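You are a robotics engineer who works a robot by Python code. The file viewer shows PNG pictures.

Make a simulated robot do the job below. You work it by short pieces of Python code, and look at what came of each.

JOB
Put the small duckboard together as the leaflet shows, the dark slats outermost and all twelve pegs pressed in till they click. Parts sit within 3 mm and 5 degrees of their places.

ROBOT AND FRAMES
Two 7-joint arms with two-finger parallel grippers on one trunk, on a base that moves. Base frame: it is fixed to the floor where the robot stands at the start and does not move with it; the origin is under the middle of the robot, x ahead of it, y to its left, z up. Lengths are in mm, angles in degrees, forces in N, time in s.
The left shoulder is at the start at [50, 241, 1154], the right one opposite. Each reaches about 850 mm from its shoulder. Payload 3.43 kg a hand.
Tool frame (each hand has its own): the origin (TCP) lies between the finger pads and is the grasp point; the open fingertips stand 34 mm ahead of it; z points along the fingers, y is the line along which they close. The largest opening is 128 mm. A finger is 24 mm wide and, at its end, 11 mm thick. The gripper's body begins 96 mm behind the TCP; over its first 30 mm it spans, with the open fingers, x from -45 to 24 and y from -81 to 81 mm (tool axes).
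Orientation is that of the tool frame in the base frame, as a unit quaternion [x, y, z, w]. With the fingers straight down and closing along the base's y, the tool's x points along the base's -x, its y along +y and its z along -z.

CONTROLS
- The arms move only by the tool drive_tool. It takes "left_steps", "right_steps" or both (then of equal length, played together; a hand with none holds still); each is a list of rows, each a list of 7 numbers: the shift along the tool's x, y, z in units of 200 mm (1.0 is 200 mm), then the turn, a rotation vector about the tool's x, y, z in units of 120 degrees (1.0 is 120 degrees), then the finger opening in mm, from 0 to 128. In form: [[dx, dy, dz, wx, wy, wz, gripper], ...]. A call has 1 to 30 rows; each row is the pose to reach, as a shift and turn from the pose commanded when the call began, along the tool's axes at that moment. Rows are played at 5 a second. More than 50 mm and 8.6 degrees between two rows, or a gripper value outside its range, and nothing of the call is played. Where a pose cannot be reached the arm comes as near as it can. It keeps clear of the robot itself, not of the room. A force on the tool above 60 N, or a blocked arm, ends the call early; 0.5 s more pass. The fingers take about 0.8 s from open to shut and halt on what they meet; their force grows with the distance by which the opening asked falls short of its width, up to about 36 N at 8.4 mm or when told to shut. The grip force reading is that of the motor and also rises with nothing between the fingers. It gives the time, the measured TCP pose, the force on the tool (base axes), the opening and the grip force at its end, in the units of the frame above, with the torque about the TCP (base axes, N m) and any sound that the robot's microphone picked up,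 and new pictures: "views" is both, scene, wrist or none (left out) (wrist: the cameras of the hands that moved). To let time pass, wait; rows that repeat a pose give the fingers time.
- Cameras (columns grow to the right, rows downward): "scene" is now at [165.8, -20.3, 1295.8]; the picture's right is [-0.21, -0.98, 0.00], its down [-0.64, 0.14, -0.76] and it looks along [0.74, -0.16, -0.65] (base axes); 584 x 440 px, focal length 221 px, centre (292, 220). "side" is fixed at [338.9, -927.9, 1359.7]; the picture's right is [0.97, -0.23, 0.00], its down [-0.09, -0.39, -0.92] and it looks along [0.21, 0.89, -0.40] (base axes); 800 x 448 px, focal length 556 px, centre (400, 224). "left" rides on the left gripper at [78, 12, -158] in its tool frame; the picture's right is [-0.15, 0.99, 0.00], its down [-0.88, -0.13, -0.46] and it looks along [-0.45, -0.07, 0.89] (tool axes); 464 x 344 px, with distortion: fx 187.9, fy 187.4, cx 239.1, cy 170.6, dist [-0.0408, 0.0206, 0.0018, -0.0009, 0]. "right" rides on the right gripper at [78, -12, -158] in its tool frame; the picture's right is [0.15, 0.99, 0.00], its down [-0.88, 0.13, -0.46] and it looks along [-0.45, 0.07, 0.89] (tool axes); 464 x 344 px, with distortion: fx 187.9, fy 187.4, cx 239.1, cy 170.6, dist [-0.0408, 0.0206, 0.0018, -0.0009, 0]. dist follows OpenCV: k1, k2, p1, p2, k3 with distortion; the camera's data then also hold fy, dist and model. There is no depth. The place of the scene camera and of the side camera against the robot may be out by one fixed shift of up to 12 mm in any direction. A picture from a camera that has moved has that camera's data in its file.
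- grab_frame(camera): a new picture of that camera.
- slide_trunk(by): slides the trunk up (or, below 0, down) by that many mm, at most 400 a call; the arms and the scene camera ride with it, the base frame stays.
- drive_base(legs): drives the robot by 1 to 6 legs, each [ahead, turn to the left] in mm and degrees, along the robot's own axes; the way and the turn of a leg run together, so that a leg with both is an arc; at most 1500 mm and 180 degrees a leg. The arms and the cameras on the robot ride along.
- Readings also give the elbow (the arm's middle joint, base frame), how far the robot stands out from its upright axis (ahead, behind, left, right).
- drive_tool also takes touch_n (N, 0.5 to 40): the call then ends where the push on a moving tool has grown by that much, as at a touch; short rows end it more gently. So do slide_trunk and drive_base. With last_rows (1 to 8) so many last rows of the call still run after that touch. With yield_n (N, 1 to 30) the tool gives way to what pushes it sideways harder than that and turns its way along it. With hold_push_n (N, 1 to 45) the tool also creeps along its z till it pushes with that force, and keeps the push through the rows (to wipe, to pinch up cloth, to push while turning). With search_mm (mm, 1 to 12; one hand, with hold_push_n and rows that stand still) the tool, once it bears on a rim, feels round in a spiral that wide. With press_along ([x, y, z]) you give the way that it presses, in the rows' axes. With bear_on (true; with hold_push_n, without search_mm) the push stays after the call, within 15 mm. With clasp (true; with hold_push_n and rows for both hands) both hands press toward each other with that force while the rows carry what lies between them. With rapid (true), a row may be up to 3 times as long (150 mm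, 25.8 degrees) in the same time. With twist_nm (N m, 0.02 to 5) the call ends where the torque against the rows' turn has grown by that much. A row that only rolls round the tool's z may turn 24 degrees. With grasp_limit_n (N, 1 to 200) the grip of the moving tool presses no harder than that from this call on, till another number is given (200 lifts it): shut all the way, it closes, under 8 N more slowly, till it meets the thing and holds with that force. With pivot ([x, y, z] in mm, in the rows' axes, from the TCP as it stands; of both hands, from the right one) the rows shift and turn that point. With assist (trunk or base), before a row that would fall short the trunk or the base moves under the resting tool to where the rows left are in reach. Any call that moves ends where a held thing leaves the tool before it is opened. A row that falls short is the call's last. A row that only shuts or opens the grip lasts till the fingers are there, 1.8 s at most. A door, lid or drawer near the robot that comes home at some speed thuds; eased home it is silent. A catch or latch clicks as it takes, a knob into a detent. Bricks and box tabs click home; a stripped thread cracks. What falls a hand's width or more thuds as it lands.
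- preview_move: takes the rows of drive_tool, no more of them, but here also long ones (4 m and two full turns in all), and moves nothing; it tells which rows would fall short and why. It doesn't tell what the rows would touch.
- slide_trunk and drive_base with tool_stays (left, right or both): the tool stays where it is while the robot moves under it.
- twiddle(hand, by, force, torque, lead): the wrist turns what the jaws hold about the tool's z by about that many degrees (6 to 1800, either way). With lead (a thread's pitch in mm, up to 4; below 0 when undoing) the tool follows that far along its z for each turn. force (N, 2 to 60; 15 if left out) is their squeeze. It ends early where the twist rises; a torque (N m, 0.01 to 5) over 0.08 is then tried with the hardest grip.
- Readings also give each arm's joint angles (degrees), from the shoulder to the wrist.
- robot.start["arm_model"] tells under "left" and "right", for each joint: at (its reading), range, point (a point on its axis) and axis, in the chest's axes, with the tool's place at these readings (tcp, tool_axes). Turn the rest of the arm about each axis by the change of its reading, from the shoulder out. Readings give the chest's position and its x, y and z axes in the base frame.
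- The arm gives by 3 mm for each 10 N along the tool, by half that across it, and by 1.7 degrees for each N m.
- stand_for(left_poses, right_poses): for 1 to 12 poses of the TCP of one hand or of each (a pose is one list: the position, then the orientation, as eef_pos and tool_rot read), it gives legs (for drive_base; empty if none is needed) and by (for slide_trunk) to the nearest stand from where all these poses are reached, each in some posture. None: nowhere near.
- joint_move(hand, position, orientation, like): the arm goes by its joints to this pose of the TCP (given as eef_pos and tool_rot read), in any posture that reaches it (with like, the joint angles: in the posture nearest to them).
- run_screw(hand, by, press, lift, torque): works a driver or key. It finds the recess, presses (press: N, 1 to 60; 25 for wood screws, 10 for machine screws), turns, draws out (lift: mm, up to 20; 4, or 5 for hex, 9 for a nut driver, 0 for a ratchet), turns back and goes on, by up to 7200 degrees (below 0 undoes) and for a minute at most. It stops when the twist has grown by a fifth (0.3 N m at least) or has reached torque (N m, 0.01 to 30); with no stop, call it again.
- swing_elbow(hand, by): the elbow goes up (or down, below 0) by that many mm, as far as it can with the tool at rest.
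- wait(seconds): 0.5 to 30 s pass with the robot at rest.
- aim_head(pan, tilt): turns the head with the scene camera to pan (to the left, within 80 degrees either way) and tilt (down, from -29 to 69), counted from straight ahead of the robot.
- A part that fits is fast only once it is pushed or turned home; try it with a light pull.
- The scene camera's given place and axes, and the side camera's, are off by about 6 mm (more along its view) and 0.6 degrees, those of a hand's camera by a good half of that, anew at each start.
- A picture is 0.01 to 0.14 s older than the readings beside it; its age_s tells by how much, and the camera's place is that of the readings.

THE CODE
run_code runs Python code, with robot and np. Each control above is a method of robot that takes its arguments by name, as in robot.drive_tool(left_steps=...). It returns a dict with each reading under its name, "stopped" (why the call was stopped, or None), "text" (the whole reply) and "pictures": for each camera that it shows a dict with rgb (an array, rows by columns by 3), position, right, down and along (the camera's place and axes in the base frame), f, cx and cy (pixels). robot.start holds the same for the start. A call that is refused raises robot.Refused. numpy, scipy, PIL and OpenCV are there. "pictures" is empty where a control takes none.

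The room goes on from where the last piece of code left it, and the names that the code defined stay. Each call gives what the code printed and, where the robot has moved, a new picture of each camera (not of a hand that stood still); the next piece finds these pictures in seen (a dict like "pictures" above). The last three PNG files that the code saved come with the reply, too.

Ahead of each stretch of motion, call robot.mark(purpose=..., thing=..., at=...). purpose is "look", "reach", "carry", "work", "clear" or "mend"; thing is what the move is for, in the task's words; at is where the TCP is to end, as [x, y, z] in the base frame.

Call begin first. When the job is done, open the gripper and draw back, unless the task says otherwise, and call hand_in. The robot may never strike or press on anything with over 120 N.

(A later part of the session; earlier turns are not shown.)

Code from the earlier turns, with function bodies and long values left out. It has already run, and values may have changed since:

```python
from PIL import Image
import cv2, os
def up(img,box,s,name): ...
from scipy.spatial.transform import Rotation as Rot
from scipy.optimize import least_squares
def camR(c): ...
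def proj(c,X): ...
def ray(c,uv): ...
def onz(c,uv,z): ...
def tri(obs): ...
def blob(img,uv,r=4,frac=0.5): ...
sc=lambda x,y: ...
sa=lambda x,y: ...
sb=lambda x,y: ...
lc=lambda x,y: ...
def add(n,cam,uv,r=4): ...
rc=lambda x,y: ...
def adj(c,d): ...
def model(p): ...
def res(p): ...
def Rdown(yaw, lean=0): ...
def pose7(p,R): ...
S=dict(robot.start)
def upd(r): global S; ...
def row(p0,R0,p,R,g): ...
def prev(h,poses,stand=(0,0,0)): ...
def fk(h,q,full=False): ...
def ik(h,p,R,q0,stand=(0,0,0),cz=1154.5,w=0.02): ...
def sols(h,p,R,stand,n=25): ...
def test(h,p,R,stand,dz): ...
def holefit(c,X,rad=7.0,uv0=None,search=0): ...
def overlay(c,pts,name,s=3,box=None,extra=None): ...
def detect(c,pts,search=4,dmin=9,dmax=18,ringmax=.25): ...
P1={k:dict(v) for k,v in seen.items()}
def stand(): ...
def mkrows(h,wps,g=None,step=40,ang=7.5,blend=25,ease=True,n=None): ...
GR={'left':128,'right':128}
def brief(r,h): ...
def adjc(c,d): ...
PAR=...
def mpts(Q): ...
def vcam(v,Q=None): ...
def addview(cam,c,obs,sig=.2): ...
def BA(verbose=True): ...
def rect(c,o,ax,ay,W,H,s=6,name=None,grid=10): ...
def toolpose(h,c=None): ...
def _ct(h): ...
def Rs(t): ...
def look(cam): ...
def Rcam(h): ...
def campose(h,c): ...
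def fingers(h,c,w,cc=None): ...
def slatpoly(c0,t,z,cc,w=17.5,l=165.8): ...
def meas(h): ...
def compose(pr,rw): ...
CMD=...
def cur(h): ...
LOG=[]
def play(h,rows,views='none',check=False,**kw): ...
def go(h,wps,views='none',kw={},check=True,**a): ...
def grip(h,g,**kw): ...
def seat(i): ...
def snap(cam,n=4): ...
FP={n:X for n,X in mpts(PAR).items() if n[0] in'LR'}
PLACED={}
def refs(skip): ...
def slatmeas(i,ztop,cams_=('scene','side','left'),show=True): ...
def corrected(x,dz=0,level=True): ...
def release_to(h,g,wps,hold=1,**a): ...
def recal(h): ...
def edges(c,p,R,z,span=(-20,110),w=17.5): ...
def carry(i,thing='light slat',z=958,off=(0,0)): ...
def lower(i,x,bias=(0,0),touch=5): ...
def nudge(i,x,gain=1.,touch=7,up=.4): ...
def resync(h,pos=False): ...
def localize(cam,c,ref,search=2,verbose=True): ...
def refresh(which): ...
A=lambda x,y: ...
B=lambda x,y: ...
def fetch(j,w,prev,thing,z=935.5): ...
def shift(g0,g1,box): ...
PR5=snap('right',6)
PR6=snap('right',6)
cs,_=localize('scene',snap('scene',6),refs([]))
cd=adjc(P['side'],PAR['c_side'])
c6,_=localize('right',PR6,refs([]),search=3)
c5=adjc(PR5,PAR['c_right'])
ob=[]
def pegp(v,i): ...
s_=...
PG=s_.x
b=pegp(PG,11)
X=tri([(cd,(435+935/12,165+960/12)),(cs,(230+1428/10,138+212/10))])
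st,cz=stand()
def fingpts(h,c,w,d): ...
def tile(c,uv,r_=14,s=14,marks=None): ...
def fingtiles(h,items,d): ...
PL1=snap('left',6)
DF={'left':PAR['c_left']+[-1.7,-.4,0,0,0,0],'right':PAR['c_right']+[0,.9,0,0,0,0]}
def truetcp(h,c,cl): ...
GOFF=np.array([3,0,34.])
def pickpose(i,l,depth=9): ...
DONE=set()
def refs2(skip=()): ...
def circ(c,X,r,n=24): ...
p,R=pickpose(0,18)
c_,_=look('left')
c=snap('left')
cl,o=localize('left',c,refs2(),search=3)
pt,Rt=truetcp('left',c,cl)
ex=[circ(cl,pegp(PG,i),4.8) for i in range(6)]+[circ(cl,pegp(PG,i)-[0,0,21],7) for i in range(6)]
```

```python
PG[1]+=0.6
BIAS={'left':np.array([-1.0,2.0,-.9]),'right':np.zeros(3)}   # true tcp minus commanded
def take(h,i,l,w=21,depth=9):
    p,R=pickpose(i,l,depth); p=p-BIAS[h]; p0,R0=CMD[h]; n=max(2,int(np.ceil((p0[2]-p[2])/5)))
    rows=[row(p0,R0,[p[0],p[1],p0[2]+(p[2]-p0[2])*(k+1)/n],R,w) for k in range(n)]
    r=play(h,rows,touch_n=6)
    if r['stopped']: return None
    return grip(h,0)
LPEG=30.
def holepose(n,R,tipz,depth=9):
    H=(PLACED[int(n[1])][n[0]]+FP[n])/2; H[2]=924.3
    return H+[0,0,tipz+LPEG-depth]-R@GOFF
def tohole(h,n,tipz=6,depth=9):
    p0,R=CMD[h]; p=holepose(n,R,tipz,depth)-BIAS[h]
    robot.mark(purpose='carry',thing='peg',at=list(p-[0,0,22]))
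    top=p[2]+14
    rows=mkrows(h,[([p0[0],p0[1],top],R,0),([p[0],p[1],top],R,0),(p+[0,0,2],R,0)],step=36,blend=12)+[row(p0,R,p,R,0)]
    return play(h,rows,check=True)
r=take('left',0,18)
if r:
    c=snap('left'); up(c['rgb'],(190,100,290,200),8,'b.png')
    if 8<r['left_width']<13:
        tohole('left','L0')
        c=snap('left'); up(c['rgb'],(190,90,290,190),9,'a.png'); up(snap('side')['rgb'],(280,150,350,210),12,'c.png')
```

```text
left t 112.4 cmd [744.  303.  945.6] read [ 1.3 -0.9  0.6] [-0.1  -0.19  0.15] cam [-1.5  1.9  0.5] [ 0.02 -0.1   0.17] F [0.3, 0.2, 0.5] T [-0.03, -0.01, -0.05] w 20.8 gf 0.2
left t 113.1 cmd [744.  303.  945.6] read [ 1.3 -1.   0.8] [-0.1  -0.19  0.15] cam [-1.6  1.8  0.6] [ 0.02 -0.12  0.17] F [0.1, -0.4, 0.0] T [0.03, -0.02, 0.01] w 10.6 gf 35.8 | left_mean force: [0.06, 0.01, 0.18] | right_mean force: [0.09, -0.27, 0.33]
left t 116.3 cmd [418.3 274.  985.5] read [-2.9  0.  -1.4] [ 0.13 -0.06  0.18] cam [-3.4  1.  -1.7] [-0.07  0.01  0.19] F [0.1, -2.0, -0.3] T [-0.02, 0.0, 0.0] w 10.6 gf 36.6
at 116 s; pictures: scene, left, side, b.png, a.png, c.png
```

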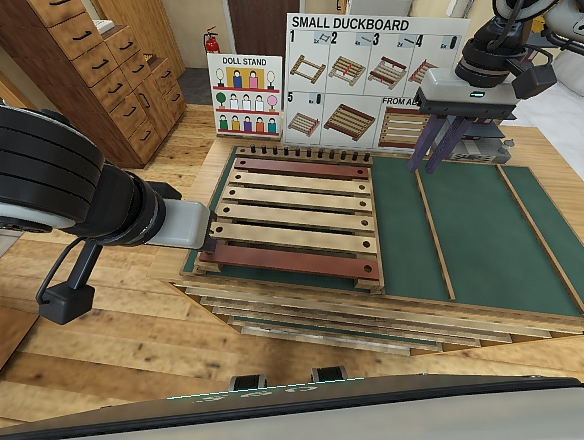

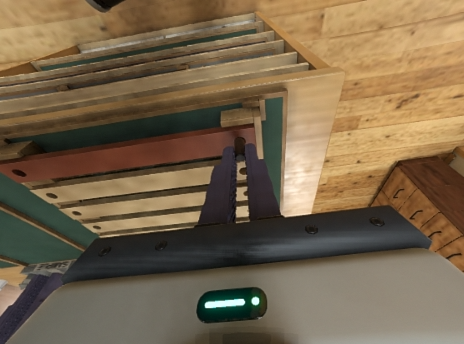

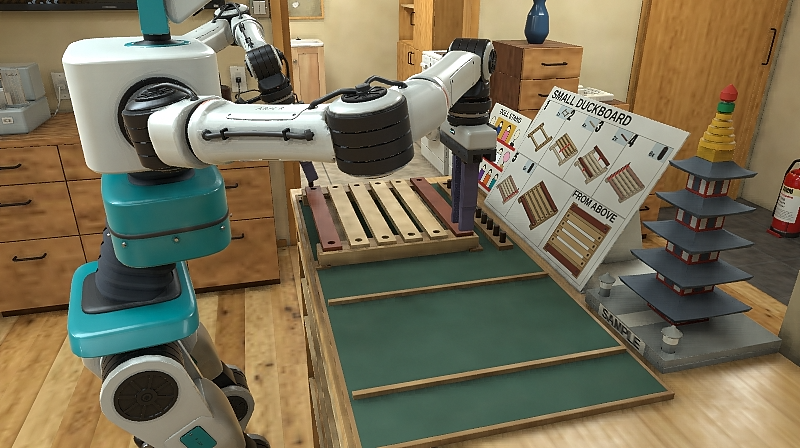

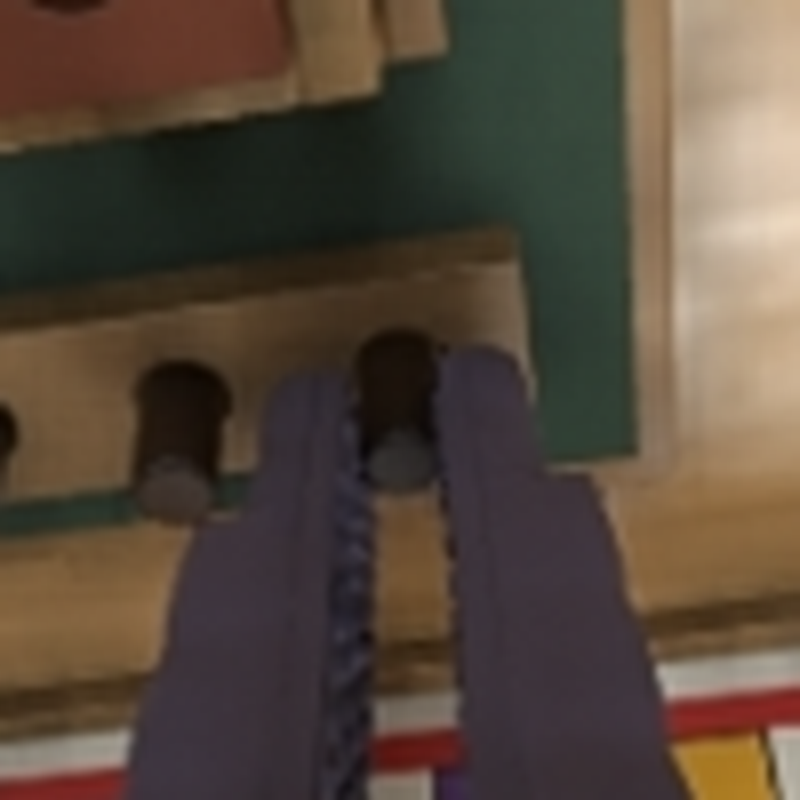

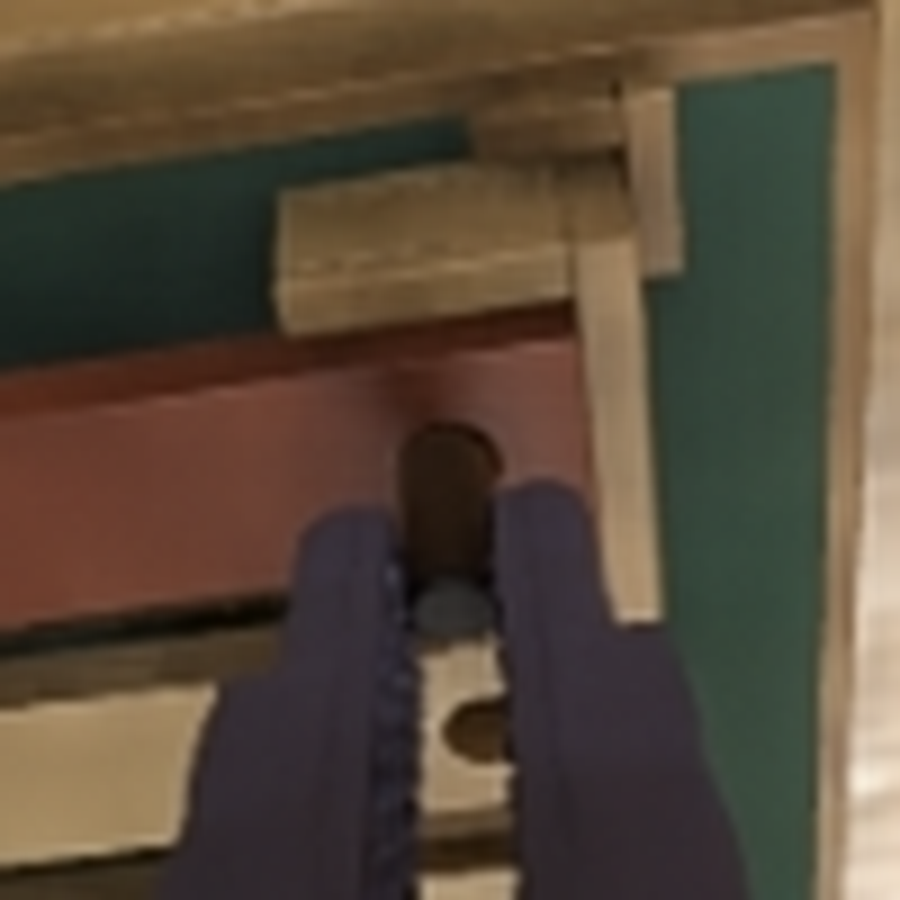

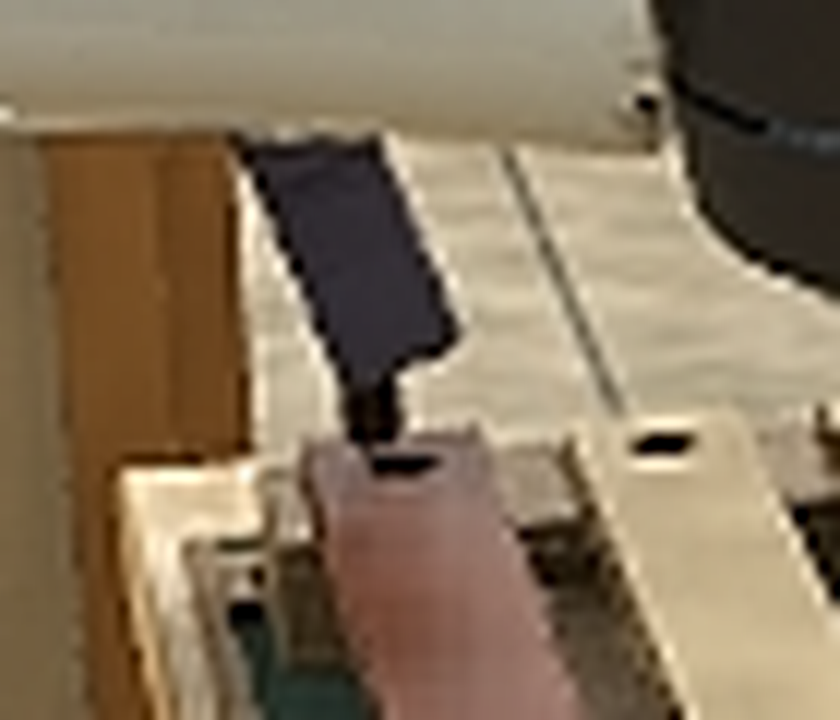

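```python
from scipy.ndimage import map_coordinates
from scipy.spatial import ConvexHull
def samp(g,uv): uv=np.array(uv); return map_coordinates(g,[uv[...,1]-.5,uv[...,0]-.5],order=3,mode='nearest')
def pegsil(c,T,L=None,r=6,ch=1.2,ax=np.array([0,0,1.])):
    L=L or LPEG; U=np.vstack([circ(c,T,r-ch),circ(c,T+ax*ch,r),circ(c,T+ax*(L-ch),r),circ(c,T+ax*L,r-ch)]); v=ConvexHull(U).vertices; return U[np.r_[v,v[0]]]
def sidecols(c,T,hs=(3,5,7,9,11)):
    "centre of the dark peg across the picture, at heights over its tip"
    g=c['rgb'].astype(float).mean(2); out=[]
    for hh in hs:
        uv=proj(c,T+[0,0,hh])[0]; du=np.arange(-7,7.01,.1); pr=samp(g,np.stack([uv[0]+du,np.full_like(du,uv[1])],1))
        k=np.argmin(np.convolve(np.pad(pr,15,'edge'),np.ones(31)/31,'valid')); lo=pr[max(0,k-10):k+11].mean(); e=[]
        for sgn in(-1,1):
            seg=pr[k::sgn]
            if len(seg)<42: break
            hi=seg[36:48].mean()
            if hi-lo<25: break
            j=np.argmax(seg>(lo+hi)/2); e.append(du[k]+sgn*j*.1)
        if len(e)==2: out.append((hh,uv[0]+np.mean(e),uv[1],e[1]-e[0]))
    return out
def topdisc(c,X):
    "centre of the peg's lighter top in a hand picture, near X"
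    g=c['rgb'].astype(float)[...,1]; uv0=proj(c,X)[0]; best=None
    ins=np.vstack([circ(c,X,r_,10) for r_ in(1.5,3,4)])-uv0; ring=circ(c,X,6.3,25)-uv0
    up_=proj(c,X-[0,0,5])[0]-uv0; up_/=np.linalg.norm(up_); near=ring[(ring@up_)>.5*np.linalg.norm(ring,axis=1)]
    return uv0,ins,near
cd=adjc(snap('side',6),PAR['c_side']); c=snap('left',6); cl,o=localize('left',c,refs2(('L0','L1','L2','L3','L4','L5')),search=3); print(list(o))
pt,Rt=truetcp('left',c,cl); print('tcp',pt,pt-CMD['left'][0]); T0=pt+Rt@GOFF+[0,0,9-30]; H=PLACED[0]['L']; print('tip guess',T0-H)
print(sidecols(cd,T0))
print('top ray at z',onz(cl,(190+453/9,90+609/9),T0[2]+30)-H)
def pegview(h,cl,cd,T,n,name='a.png',more=None):
    H=PLACED[int(n[1])][n[0]]; t=[]
    for c,r_,s in [(cl,28,11),(cd,14,22)]+(more or []):
        c2=dict(c,rgb=np.clip(c['rgb']*1.4,0,255).astype(np.uint8)); t.append(tile(c2,proj(c,T+[0,0,10])[0],r_,s,[pegsil(c,T),circ(c,T+[0,0,LPEG],4.8),circ(c,H,7)]))
    Image.fromarray(np.hstack(t)).save(name)
pegview('left',cl,cd,T0,'L0')
```

```text
left 3 med 0.06 [] [-0.28 -1.   -0.55 -0.08  0.05 -0.07]
['R1', 'R2', 'R3']
tcp [414.08 276.31 983.63] [-4.24  2.35 -1.83]
tip guess [-3.29  0.23  4.8 ]
[(3, np.float64(311.21452898811924), np.float64(185.53214596188658), np.float64(5.0)), (5, np.float64(311.06002425182527), np.float64(184.70193138413495), np.float64(5.4)), (7, np.float64(310.8554500661237), np.float64(183.87065895500004), np.float64(5.1000000000000005)), (9, np.float64(310.8508062981921), np.float64(183.0383266513369), np.float64(5.0)), (11, np.float64(310.69609281486936), np.float64(182.20493244483822), np.float64(5.0))]
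top ray at z [[-4.59  0.15 34.8 ]]
at 116 s; pictures: a.png
```

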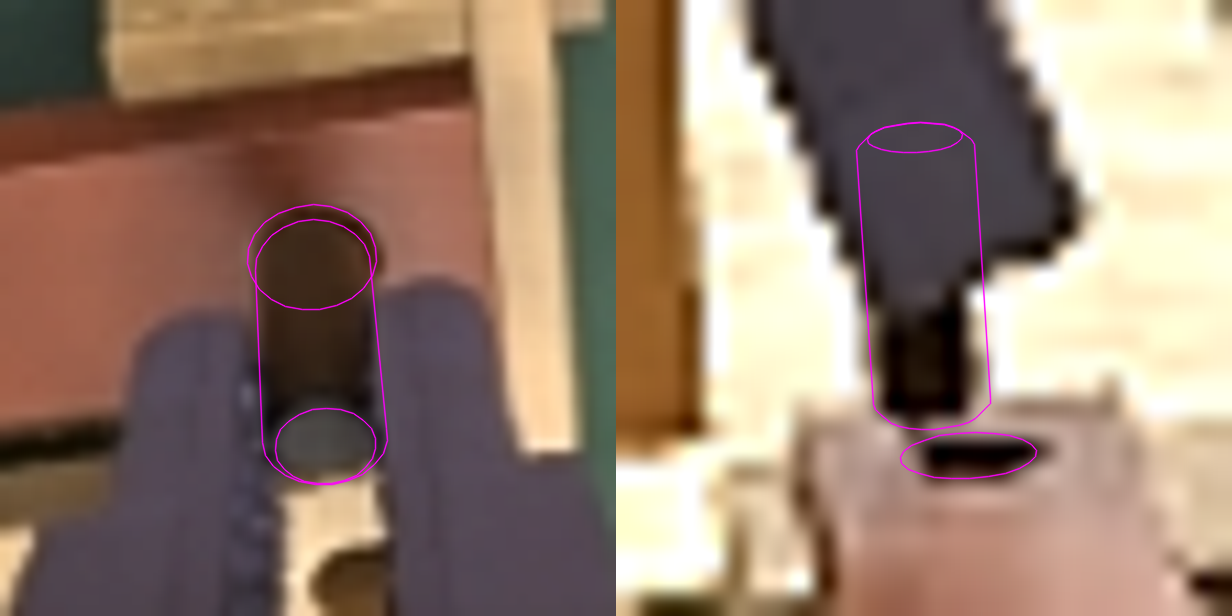

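```python
TIP={'left':Rt.T@(H+[-4.6,-.2,5.3]-pt)}; print(TIP)
def pegmeas(h,n,show=True,side=True):
    H=PLACED[int(n[1])][n[0]]; c=snap(h,4)
    cl,o=localize(h,c,refs2([n]+[f'{n[0]}{k}' for k in range(int(n[1]),6)]),search=2)
    pt,Rt=truetcp(h,c,cl); T=pt+Rt@TIP[h]; cd=adjc(snap('side',4),PAR['c_side'])
    sc_=sidecols(cd,T); dx=None
    if len(sc_)>=2:
        k=proj(cd,T+[1,0,0])[0][0]-proj(cd,T)[0][0]; dx=np.mean([(u-proj(cd,T+[0,0,hh])[0][0])/k for hh,u,v,w in sc_])
    print('tip-hole by hand cam',(T-H).round(1),'side adds x',None if dx is None else round(dx,1),[round(s[3],1) for s in sc_],list(o))
    if show: pegview(h,cl,cd,T,n)
    return T-H,dx
p0,R0=CMD['left']
r=play('left',[row(p0,R0,p0+d,R0,0) for d in([1.8,0,-1.5],[2.6,0,-3])])
d,dx=pegmeas('left','L0')
```

```text
{'left': array([10.55, -0.28, 53.11])}
left t 116.8 cmd [420.9 274.  982.5] read [-1.6 -0.4  0.1] [ 0.04 -0.19  0.05] cam [-4.  -0.6 -0.6] [-0.04 -0.11  0.06] F [-0.2, -0.1, -0.3] T [-0.02, -0.01, 0.03] w 10.6 gf 36.0
   left 3 med 0.07 [] [ 0.39 -0.89  0.26 -0.07 -0.07 -0.06]
tip-hole by hand cam [-1.6 -0.7  2.9] side adds x 0.7 [np.float64(5.0), np.float64(5.0), np.float64(5.1), np.float64(4.8), np.float64(5.2)] ['R1', 'R2', 'R3']
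at 117 s; pictures: scene, side, a.png
```

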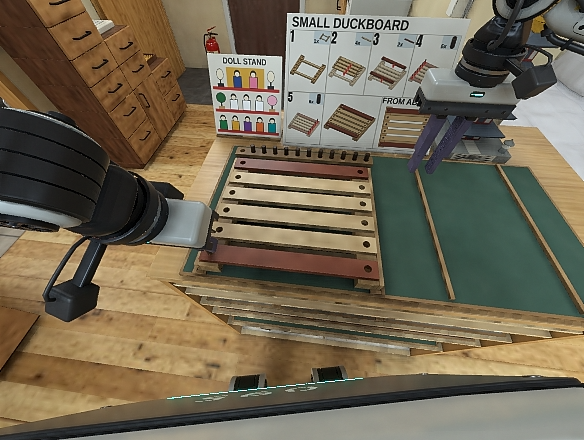

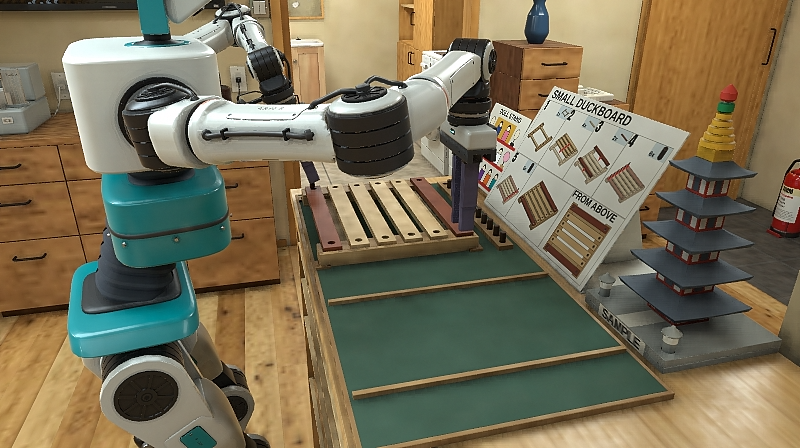

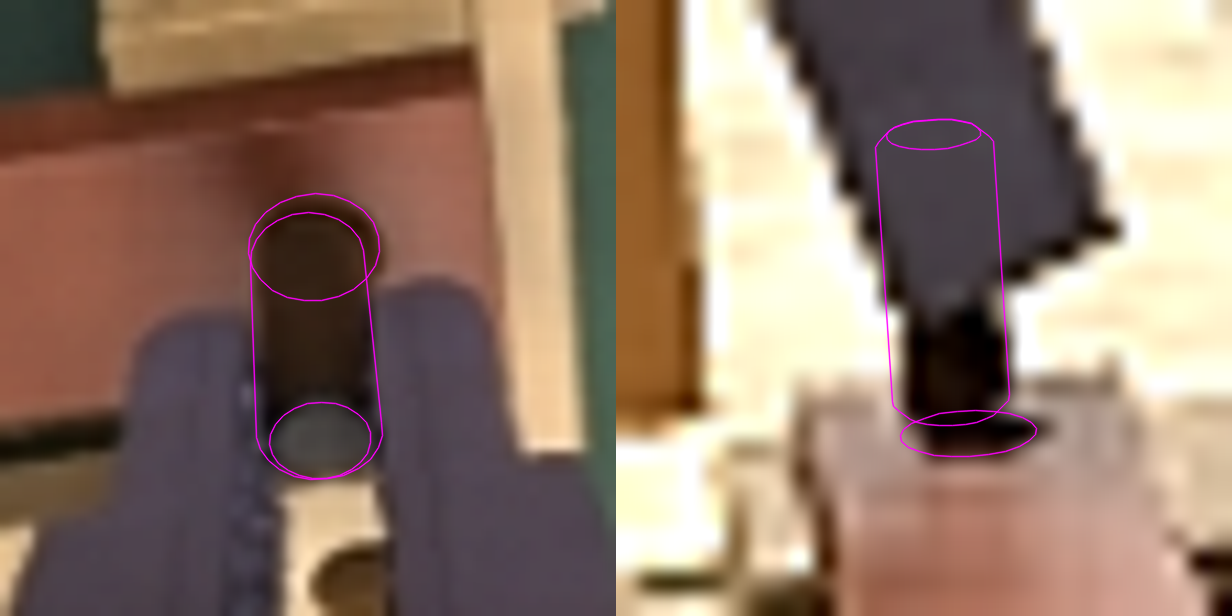

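```python
def insert(h,d,depth=16,touch=10,gain=1.):
    p0,R0=CMD[h]; sh=-np.array([d[0],d[1],0])*gain; tot=d[2]+depth
    zs=[max(0,d[2]-2)*.6,max(.3,d[2]-1.5)]; n=int(np.ceil((tot-zs[-1])/3.2)); zs+=[zs[-1]+(tot-zs[-1])*(k+1)/n for k in range(n)]
    robot.mark(purpose='work',thing='peg',at=list(p0+sh-[0,0,tot]))
    return play(h,[row(p0,R0,p0+sh-[0,0,z],R0,0) for z in zs],touch_n=touch)
r=insert('left',np.array([-1.4,-.8,2.9])); print(r['text'])
d,dx=pegmeas('left','L0')
```

```text
left t 118.8 cmd [422.3 274.8 963.6] read [-1.1 -1.1  2. ] [-0.1  -0.06  0.14] cam [-2.1 -0.1  1. ] [0.05 0.06 0.02] F [-3.0, -0.1, 3.9] T [-0.01, 0.15, 0.01] w 10.6 gf 35.8
t: 118.8
left_eef_pos: [421.2, 273.7, 965.6]
left_tool_rot: [-0.01, 0.988, -0.002, 0.157]
left_force: [-3.0, -0.1, 3.9]
left_ft_torque: [-0.01, 0.15, 0.01]
left_width: 10.6
left_grasp_force: 35.8
left_joint angles: [108.1, 42.1, -105.8, 139.4, 77.9, -76.1, 87.7]
left_elbow: [289.6, 562.1, 1251.9]
right_eef_pos: [641.4, -120.4, 1019.3]
right_tool_rot: [-0.011, 1.0, -0.001, -0.001]
right_force: [-0.2, 0.3, -0.7]
right_ft_torque: [0.02, -0.01, 0.01]
right_width: 24.0
right_grasp_force: 0.0
right_joint angles: [99.4, 55.2, -89.4, 95.2, -83.8, 97.9, -128.2]
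right_elbow: [450.6, -343.6, 1210.7]
left joints allow a turn about the tool's z of: [260.0, -90.0]
trunk travel left (down, up): [-352.0, 49.0]
robot x, y, heading: [107.3, 77.5, 12.5]
stands out: [527.0, 280.0, 500.0, 547.0]
chest position: [107.7, 75.5, 1179.8]
chest axes: [[0.9765, 0.2157, 0.0006], [-0.2157, 0.9765, 0.0001], [-0.0005, -0.0002, 1.0]]
head pan, tilt: [-5.0, 56.0]
stops so far: 1
   left 3 med 0.07 [] [-0.19 -0.61  0.18 -0.15 -0.   -0.04]
tip-hole by hand cam [  1.2  -0.2 -14.3] side adds x None [np.float64(5.2)] ['R1', 'R2', 'R3']
at 119 s; pictures: scene, left, side, a.png
```

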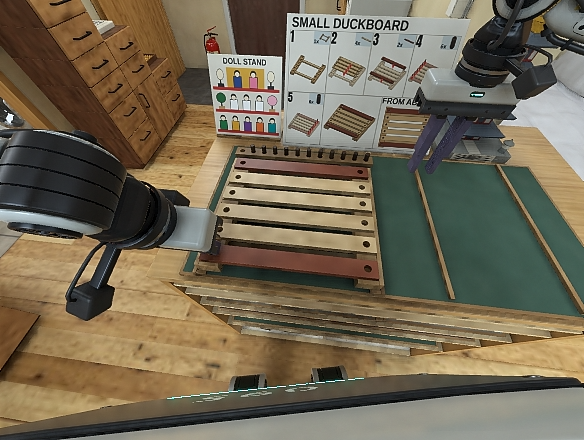

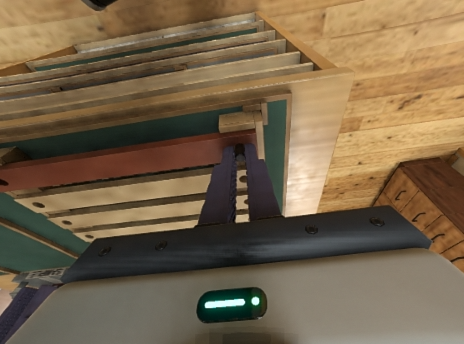

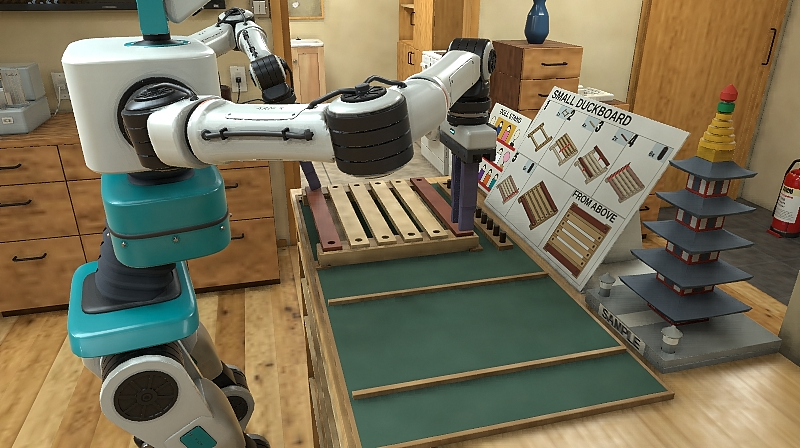

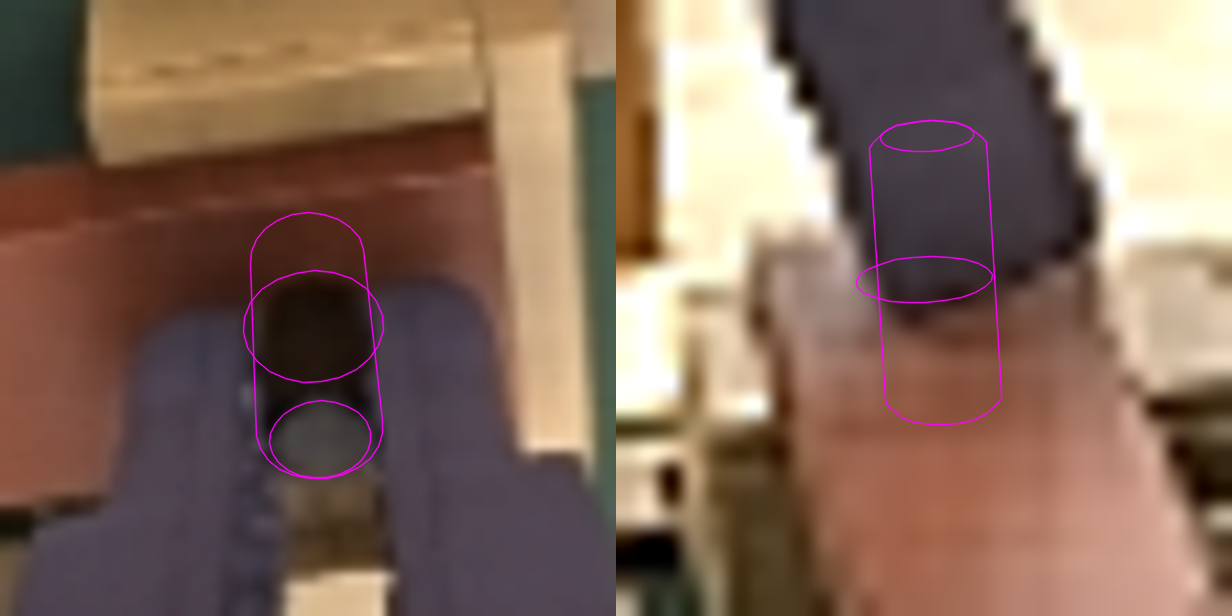

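```python
p0,R0=CMD['left']
robot.mark(purpose='work',thing='peg',at=list(p0+[6,0,20]))
grip('left',20)
r=play('left',[row(p0,R0,p0+d,R0,20) for d in([0,0,6],[2,0,15],[5,0,20])])
c=snap('left',4); cl,o=localize('left',c,refs2([f'L{k}' for k in range(6)]),search=2); cd=adjc(snap('side',4),PAR['c_side'])
H=PLACED[0]['L']; pegview('left',cl,cd,H-[0,0,16],'L0'); print(truetcp('left',c,cl)[0]-H)
```

```text
left t 120.1 cmd [422.3 274.8 963.6] read [-1.  -1.   2.1] [-0.1  -0.06  0.14] cam [-2.1 -0.1  1.2] [ 0.03  0.03 -0.  ] F [0.0, 0.6, -0.2] T [-0.03, -0.01, -0.03] w 20.5 gf 0.1 | left_mean force: [-0.13, -0.14, 0.2] | right_mean force: [-0.06, -0.15, -0.03]
left t 121.2 cmd [427.3 274.8 983.6] read [-0.  -0.8  0. ] [0.02 0.06 0.16] cam [-1.1 -1.4 -0.4] [-0.02  0.1   0.09] F [0.0, -0.5, 0.3] T [0.0, 0.0, 0.0] w 20.5 gf 0.0
   left 3 med 0.09 [] [-0.2  -1.07  0.82 -0.15 -0.02 -0.13]
[ 1.21 -1.08 57.33]
at 121 s; pictures: scene, left, side, a.png
```

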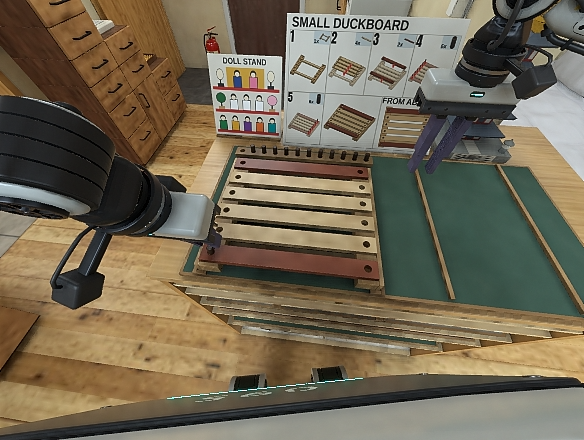

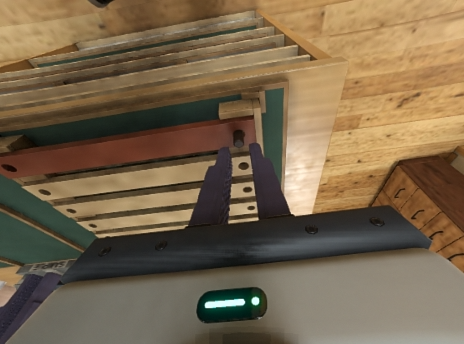

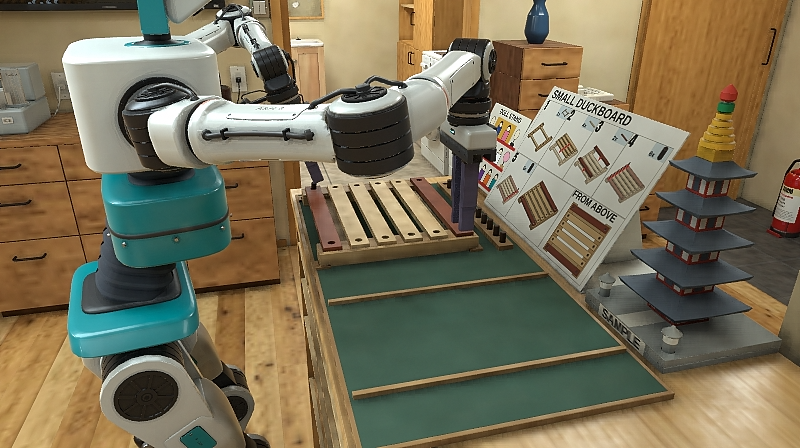

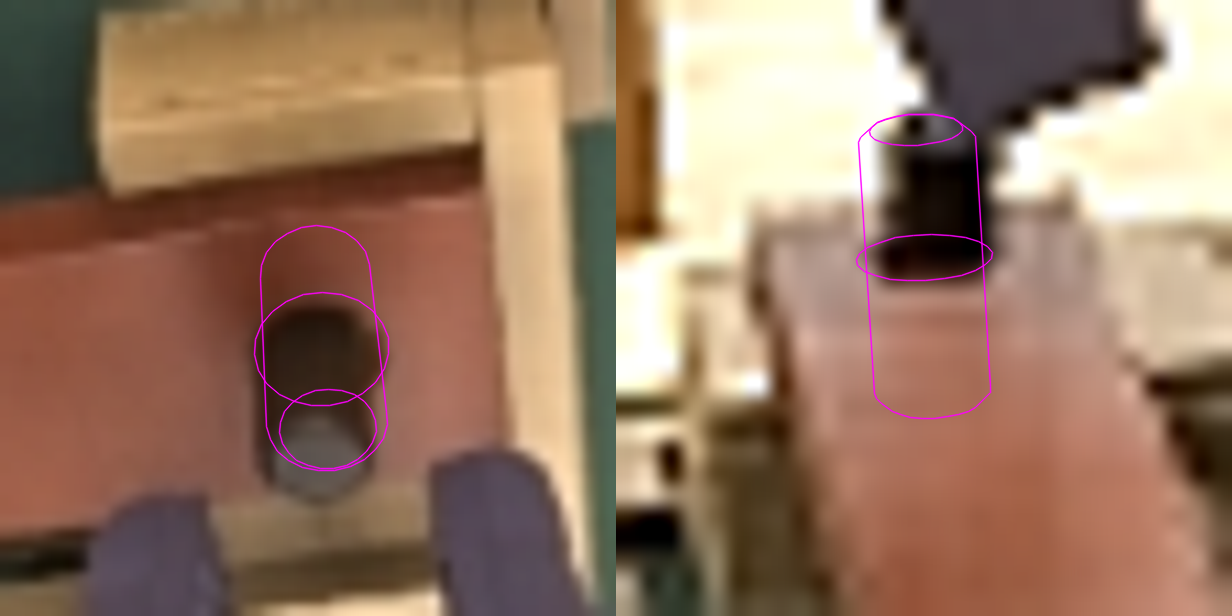

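```python
p0,R0=CMD['left']
rows=[row(p0,R0,p0+[.8,.5,-z],R0,g) for z,g in[(0,0),(1,0),(4,0)]+[(z,0) for z in np.arange(8,33,4.)]]
r=play('left',rows,touch_n=30); print(r['text'])
c=snap('left',4); cl,o=localize('left',c,refs2([f'L{k}' for k in range(6)]),search=2); cd=adjc(snap('side',4),PAR['c_side'])
pegview('left',cl,cd,H-[0,0,30],'L0'); pt,Rt=truetcp('left',c,cl); print('low edge',pt+Rt@[12,0,34]-H)
```

```text
left t 124.1 cmd [428.  274.7 965.5] read [ 0.5  0.  -1.1] [-0.   -0.03  0.02] cam [-0.5 -0.   1.1] [ 0.    0.03 -0.02] F [-0.5, 0.6, 4.7] T [0.04, 0.0, 0.03] w 0.1 gf 24.8 | stopped: stopped in row 10 (left hand): the force on the tool changed by as much as was asked; the commanded pose now lies on the row's line, as far along as the tool got | heard: snap | stopped in row 10 (left hand): the force on the tool changed by as much as was asked; the commanded pose now lies on the row's line, as far along as the tool got
t: 124.1
left_eef_pos: [428.5, 274.7, 964.4]
left_tool_rot: [-0.009, 0.987, 0.001, 0.159]
left_force: [-0.5, 0.6, 4.7]
left_ft_torque: [0.04, 0.0, 0.03]
left_width: 0.1
left_grasp_force: 24.8
left_joint angles: [107.2, 41.9, -104.9, 138.1, 77.6, -76.6, 86.6]
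left_elbow: [293.7, 558.2, 1247.5]
right_eef_pos: [641.5, -120.4, 1019.5]
right_tool_rot: [-0.011, 1.0, -0.001, -0.001]
right_force: [-1.4, -0.3, 0.5]
right_ft_torque: [-0.02, 0.02, -0.01]
right_width: 24.0
right_grasp_force: 0.0
right_joint angles: [99.4, 55.2, -89.4, 95.2, -83.8, 97.9, -128.2]
right_elbow: [448.0, -343.3, 1211.2]
left joints allow a turn about the tool's z of: [260.0, -90.0]
trunk travel left (down, up): [-352.0, 49.0]
robot x, y, heading: [107.4, 77.5, 12.4]
stands out: [527.0, 280.0, 499.0, 547.0]
chest position: [107.9, 75.7, 1179.5]
chest axes: [[0.9765, 0.2155, 0.0005], [-0.2155, 0.9765, -0.0001], [-0.0005, 0.0, 1.0]]
head pan, tilt: [-5.0, 56.0]
heard: snap
stops so far: 1
stopped in row 10 (left hand): the force on the tool changed by as much as was asked; the commanded pose now lies on the row's line, as far along as the tool got
   left 3 med 0.11 [] [-0.02 -1.14  0.9  -0.09 -0.03 -0.15]
low edge [1.8  0.53 4.79]
at 124 s; pictures: scene, left, side, a.png
```

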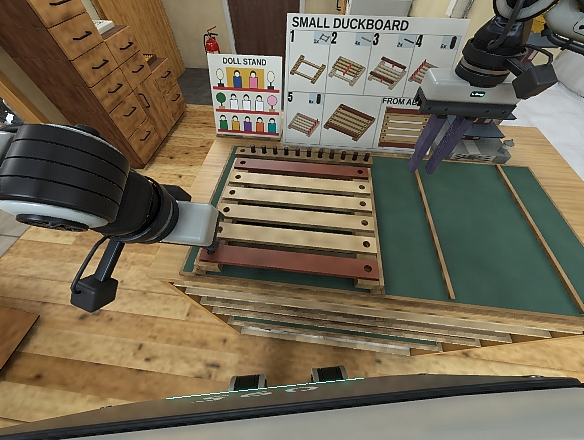

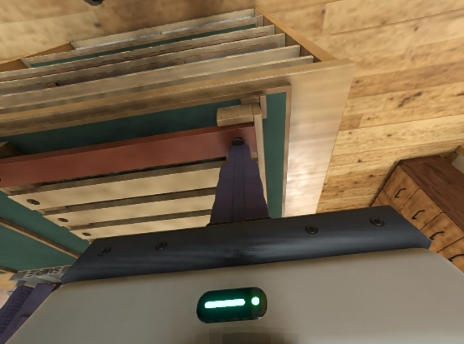

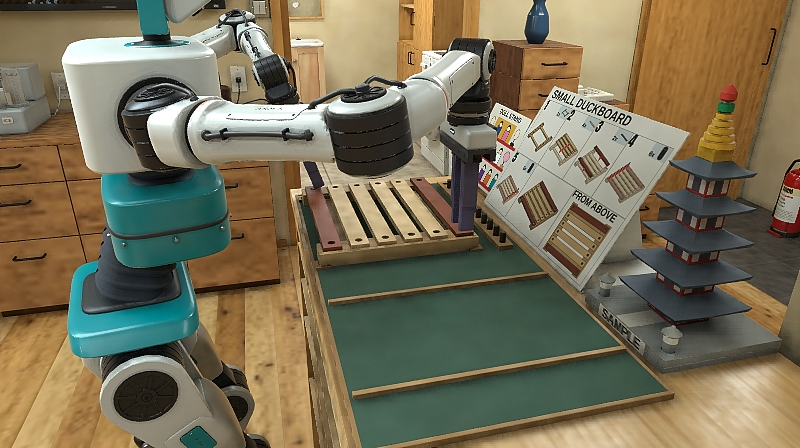

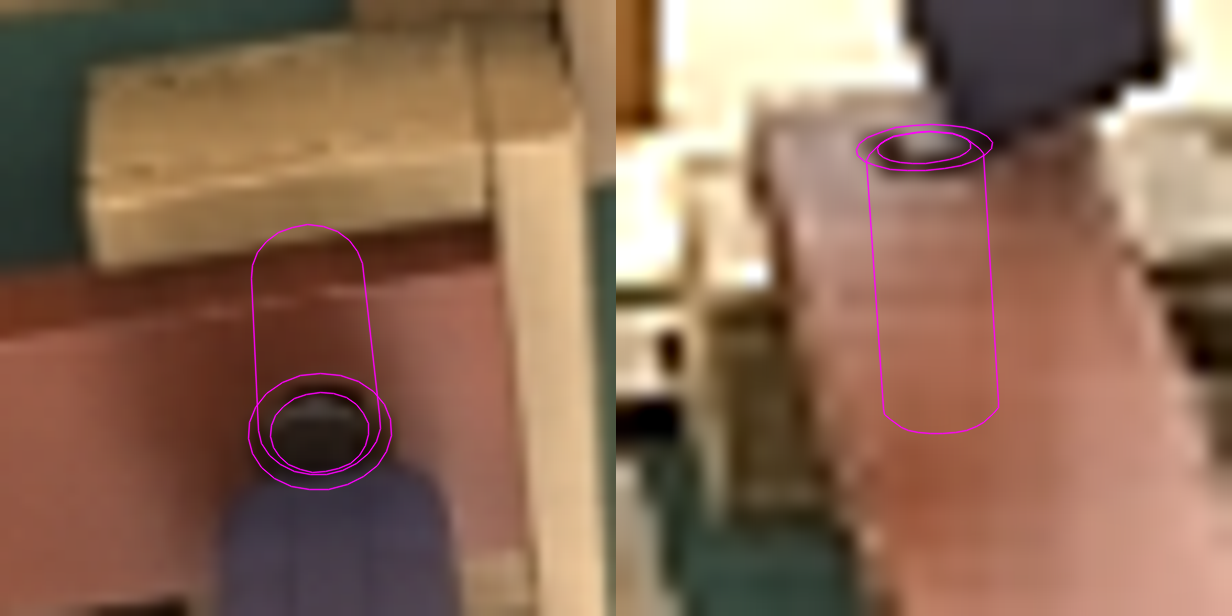

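```python
DONE.add('L0')
def err(h):
    L=[l for l in LOG if l[0]==h][-1]; return (L[2][0]+L[3][0])/2-L[1][0]
def locate(h,skip=(),search=3):
    c=snap(h,4); cl,o=localize(h,c,refs2(skip),search=search,verbose=False); pt,Rt=truetcp(h,c,cl); return c,cl,o,pt,Rt
def topedge(cl,X,dirv,rng=5):
    "shift along dirv that puts the near arc of the peg's top on its edge in the picture"
    g=cl['rgb'].astype(float)[...,1:].mean(2); v=cl['position']-X; a0=np.arctan2(v[1],v[0]); an=a0+np.radians(np.linspace(-45,45,11)); D=np.stack([np.cos(an),np.sin(an),0*an],1)
    ss=np.arange(-rng,rng+.01,.1); sc_=[(samp(g,proj(cl,X+s*dirv+D*3.7))-samp(g,proj(cl,X+s*dirv+D*5.9-[0,0,1]))).mean() for s in ss]
    k=int(np.argmax(sc_)); return ss[k],sc_[k]
def pegrow(cl,idx):
    "offset in y and x of the standing pegs idx from their model, by their dark feet"
    g=cl['rgb'].astype(float).mean(2); best=[]
    for i in idx:
        X=pegp(PG,i)-[0,0,21]; v=cl['position']-X; a0=np.arctan2(v[1],v[0]); an=a0+np.radians(np.linspace(-80,80,17)); D=np.stack([np.cos(an),np.sin(an),0*an],1)
        f=lambda s:-(samp(g,proj(cl,X+[s[0],s[1],0]+D*7.9))-samp(g,proj(cl,X+[s[0],s[1],0]+D*5.7))).mean()
        G=[(f((a,b)),a,b) for a in np.arange(-3,3.1,.25) for b in np.arange(-3,3.1,.25)]; m=min(G); best.append((m[1],m[2],-m[0]))
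    return np.array(best)
DEP=8.
def topeg(h,i,l,prev=True):
    p,R=pickpose(i,l,DEP); p=p-BIAS[h]; p0,R0=CMD[h]
    robot.mark(purpose='reach',thing='peg',at=list(p))
    zt=max(p0[2]+14,p[2]+34)
    rows=mkrows(h,[([p0[0],p0[1],zt],R0,GR[h]),([p[0],p[1],zt],R,21),(p+[0,0,20],R,21)],step=38,blend=14)+[row(p0,R0,p+[0,0,17],R,21)]
    return play(h,rows,check=True)
def pick(h,i,l):
    c,cl,o,pt,Rt=locate(h); off=pegrow(cl,[i]+([i+1] if h=='left' else ([i-1] if i>6 else [])))
    p,R=pickpose(i,l,DEP); p=p+[off[0,0]*.6,off[0,1],0]; p0,R0=CMD[h]; d=p-pt
    print('  at peg: holes',list(o),'foot offsets',off.round(1).tolist(),'move',d.round(1),'true-cmd',(pt-p0).round(1))
    assert np.abs(d[:2]).max()<5 and -23<d[2]<-11
    rows=[row(p0,R0,p0+[d[0],d[1],d[2]*f],R,21) for f in(.25,.5,.75,1)]
    r=play(h,rows,touch_n=6)
    assert not r['stopped']
    r=grip(h,0); assert 8<r[h+'_width']<13
    c,cl,o,pt,Rt=locate(h); X=pegp(PG,i); loc=Rt.T@(X-pt); loc[1]=YC[h]; X=pt+Rt@loc
    s,q=topedge(cl,X,np.array([1.,0,0])); X=X+[s,0,0]
    TIP[h]=Rt.T@(X-[0,0,LPEG]-pt); print('  top shift %.1f q %.0f'%(s,q),'tip in hand',TIP[h])
YC={'left':-.1,'right':0.}
def tohole(h,n,tipz=4.5):
    p0,R=CMD[h]; H=(PLACED[int(n[1])][n[0]]+FP[n])/2; H[2]=924.3; p=H+[0,0,tipz]-R@TIP[h]-BIAS[h]
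    robot.mark(purpose='carry',thing='peg',at=list(p-[0,0,20]))
    top=p[2]+14
    rows=mkrows(h,[([p0[0],p0[1],top],R,0),([p[0],p[1],top],R,0),(p+[0,0,3],R,0)],step=36,blend=12)+[row(p0,R,p+[0,0,z],R,0) for z in(1,0)]
    return play(h,rows,check=True)
BIAS['left']=np.array([-1.5,1.5,-.9])
topeg('left',1,19); pick('left',1,19); tohole('left','L1'); d,dx=pegmeas('left','L1')
```

```text
left t 127.0 cmd [744.5 272.6 963.5] read [-0.6 -0.1 -2.6] [-0.43  0.11  0.09] cam [-1.8  1.6 -2.5] [-0.44  0.13 -0.06] F [-0.1, 0.6, 0.1] T [0.01, -0.03, -0.01] w 21.0 gf 0.0
  at peg: holes ['L5'] foot offsets [[1.8, 0.2, 48.0], [1.5, -0.5, 50.2]] move [  1.   -1.3 -15.7] true-cmd [-1.4  3.1 -2.2]
left t 128.2 cmd [745.5 271.3 947.8] read [ 0.2 -1.3 -2.8] [-0.43 -0.    0.09] cam [-2.2 -2.1 -4.1] [-0.33  0.17 -0.03] F [-0.7, 0.1, -0.7] T [0.02, -0.02, 0.0] w 21.0 gf 0.0
left t 129.0 cmd [745.5 271.3 947.8] read [-0.9 -1.2 -2.8] [-0.22 -0.    0.24] cam [-3.   0.1 -3.8] [-0.26  0.14 -0.02] F [-0.4, 2.7, 0.3] T [0.08, 0.01, 0.04] w 10.4 gf 35.5 | left_mean force: [0.01, 0.75, -0.1] | right_mean force: [0.29, 0.02, -0.2]
  top shift 1.1 q 22 tip in hand [ 9.06  0.18 54.07]
left t 132.3 cmd [467.7 274.9 983.8] read [ 0.3 -1.4 -1.7] [-0.43  0.11  0.09] cam [-0.3 -0.8 -3.2] [-0.37  0.12  0.04] F [0.2, 0.1, 0.3] T [0.01, 0.04, 0.01] w 10.4 gf 36.4
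   left 3 med 0.10 [] [ 0.37 -1.4  -0.47 -0.02 -0.02 -0.1 ]
tip-hole by hand cam [ 0.1 -0.1  1.6] side adds x -2.4 [np.float64(4.1), np.float64(5.4), np.float64(4.9), np.float64(5.1), np.float64(4.6)] ['R2', 'R3', 'R4']
at 132 s; pictures: scene, left, side, a.png
```

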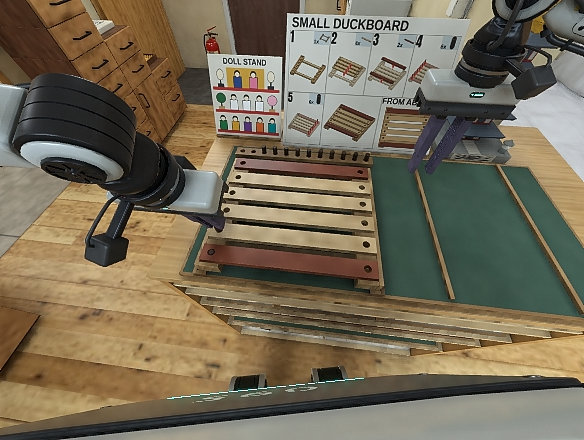

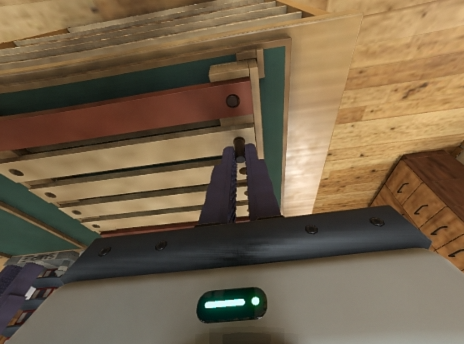

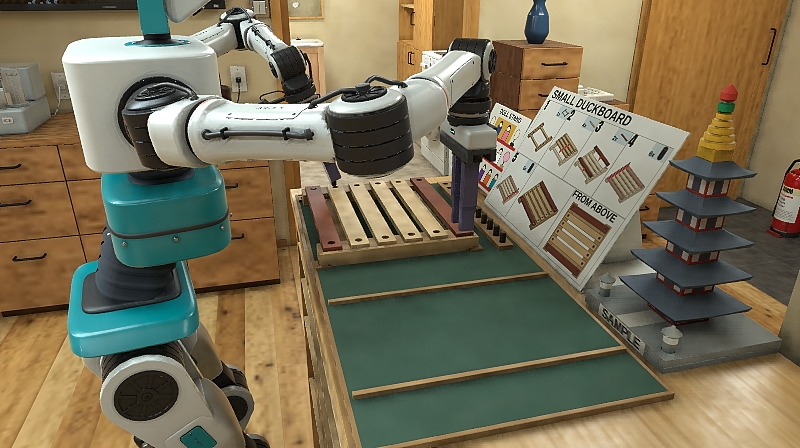

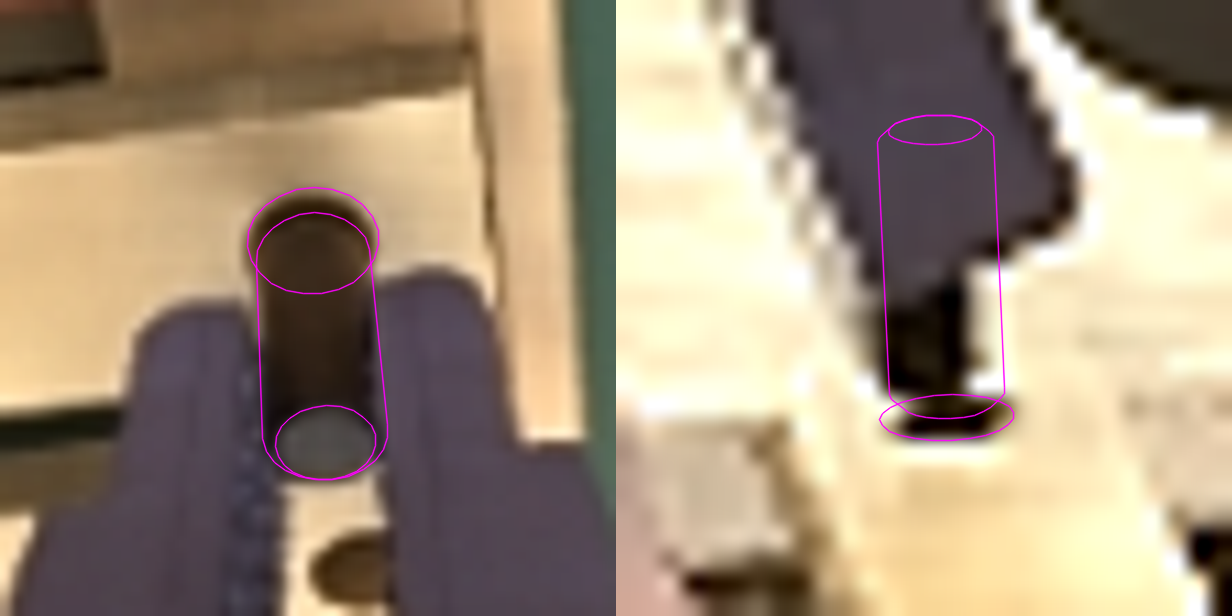

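```python
def seatpeg(h,n,d,depth=15.5):
    r=insert(h,d,depth); pd=LOG[-1]
    c,cl,o,pt,Rt=locate(h,[f'{n[0]}{k}' for k in range(6)],2); H=PLACED[int(n[1])][n[0]]; T=pt+Rt@TIP[h]-H; print('  tip',T.round(1),'low edge',(pt+Rt@[12,0,34]-H).round(1))
    return r,T
TIP['left']=TIP['left']+CMD['left'][1].T@np.array([-2.3,0,2.3])
r,T=seatpeg('left','L1',np.array([-2.1,-.1,3.9]))
```

```text
left t 134.1 cmd [469.8 275.  964.4] read [ 0.2 -0.5  1.2] [-0.33 -0.    0.22] cam [-1.3  0.2  0.9] [-0.46 -0.01 -0.02] F [0.1, 0.5, 1.3] T [0.02, -0.02, -0.01] w 10.4 gf 36.2
  tip [ -1.3   1.4 -12.1] low edge [-8.3  1.3  3.6]
at 134 s; pictures: scene, left, side
```

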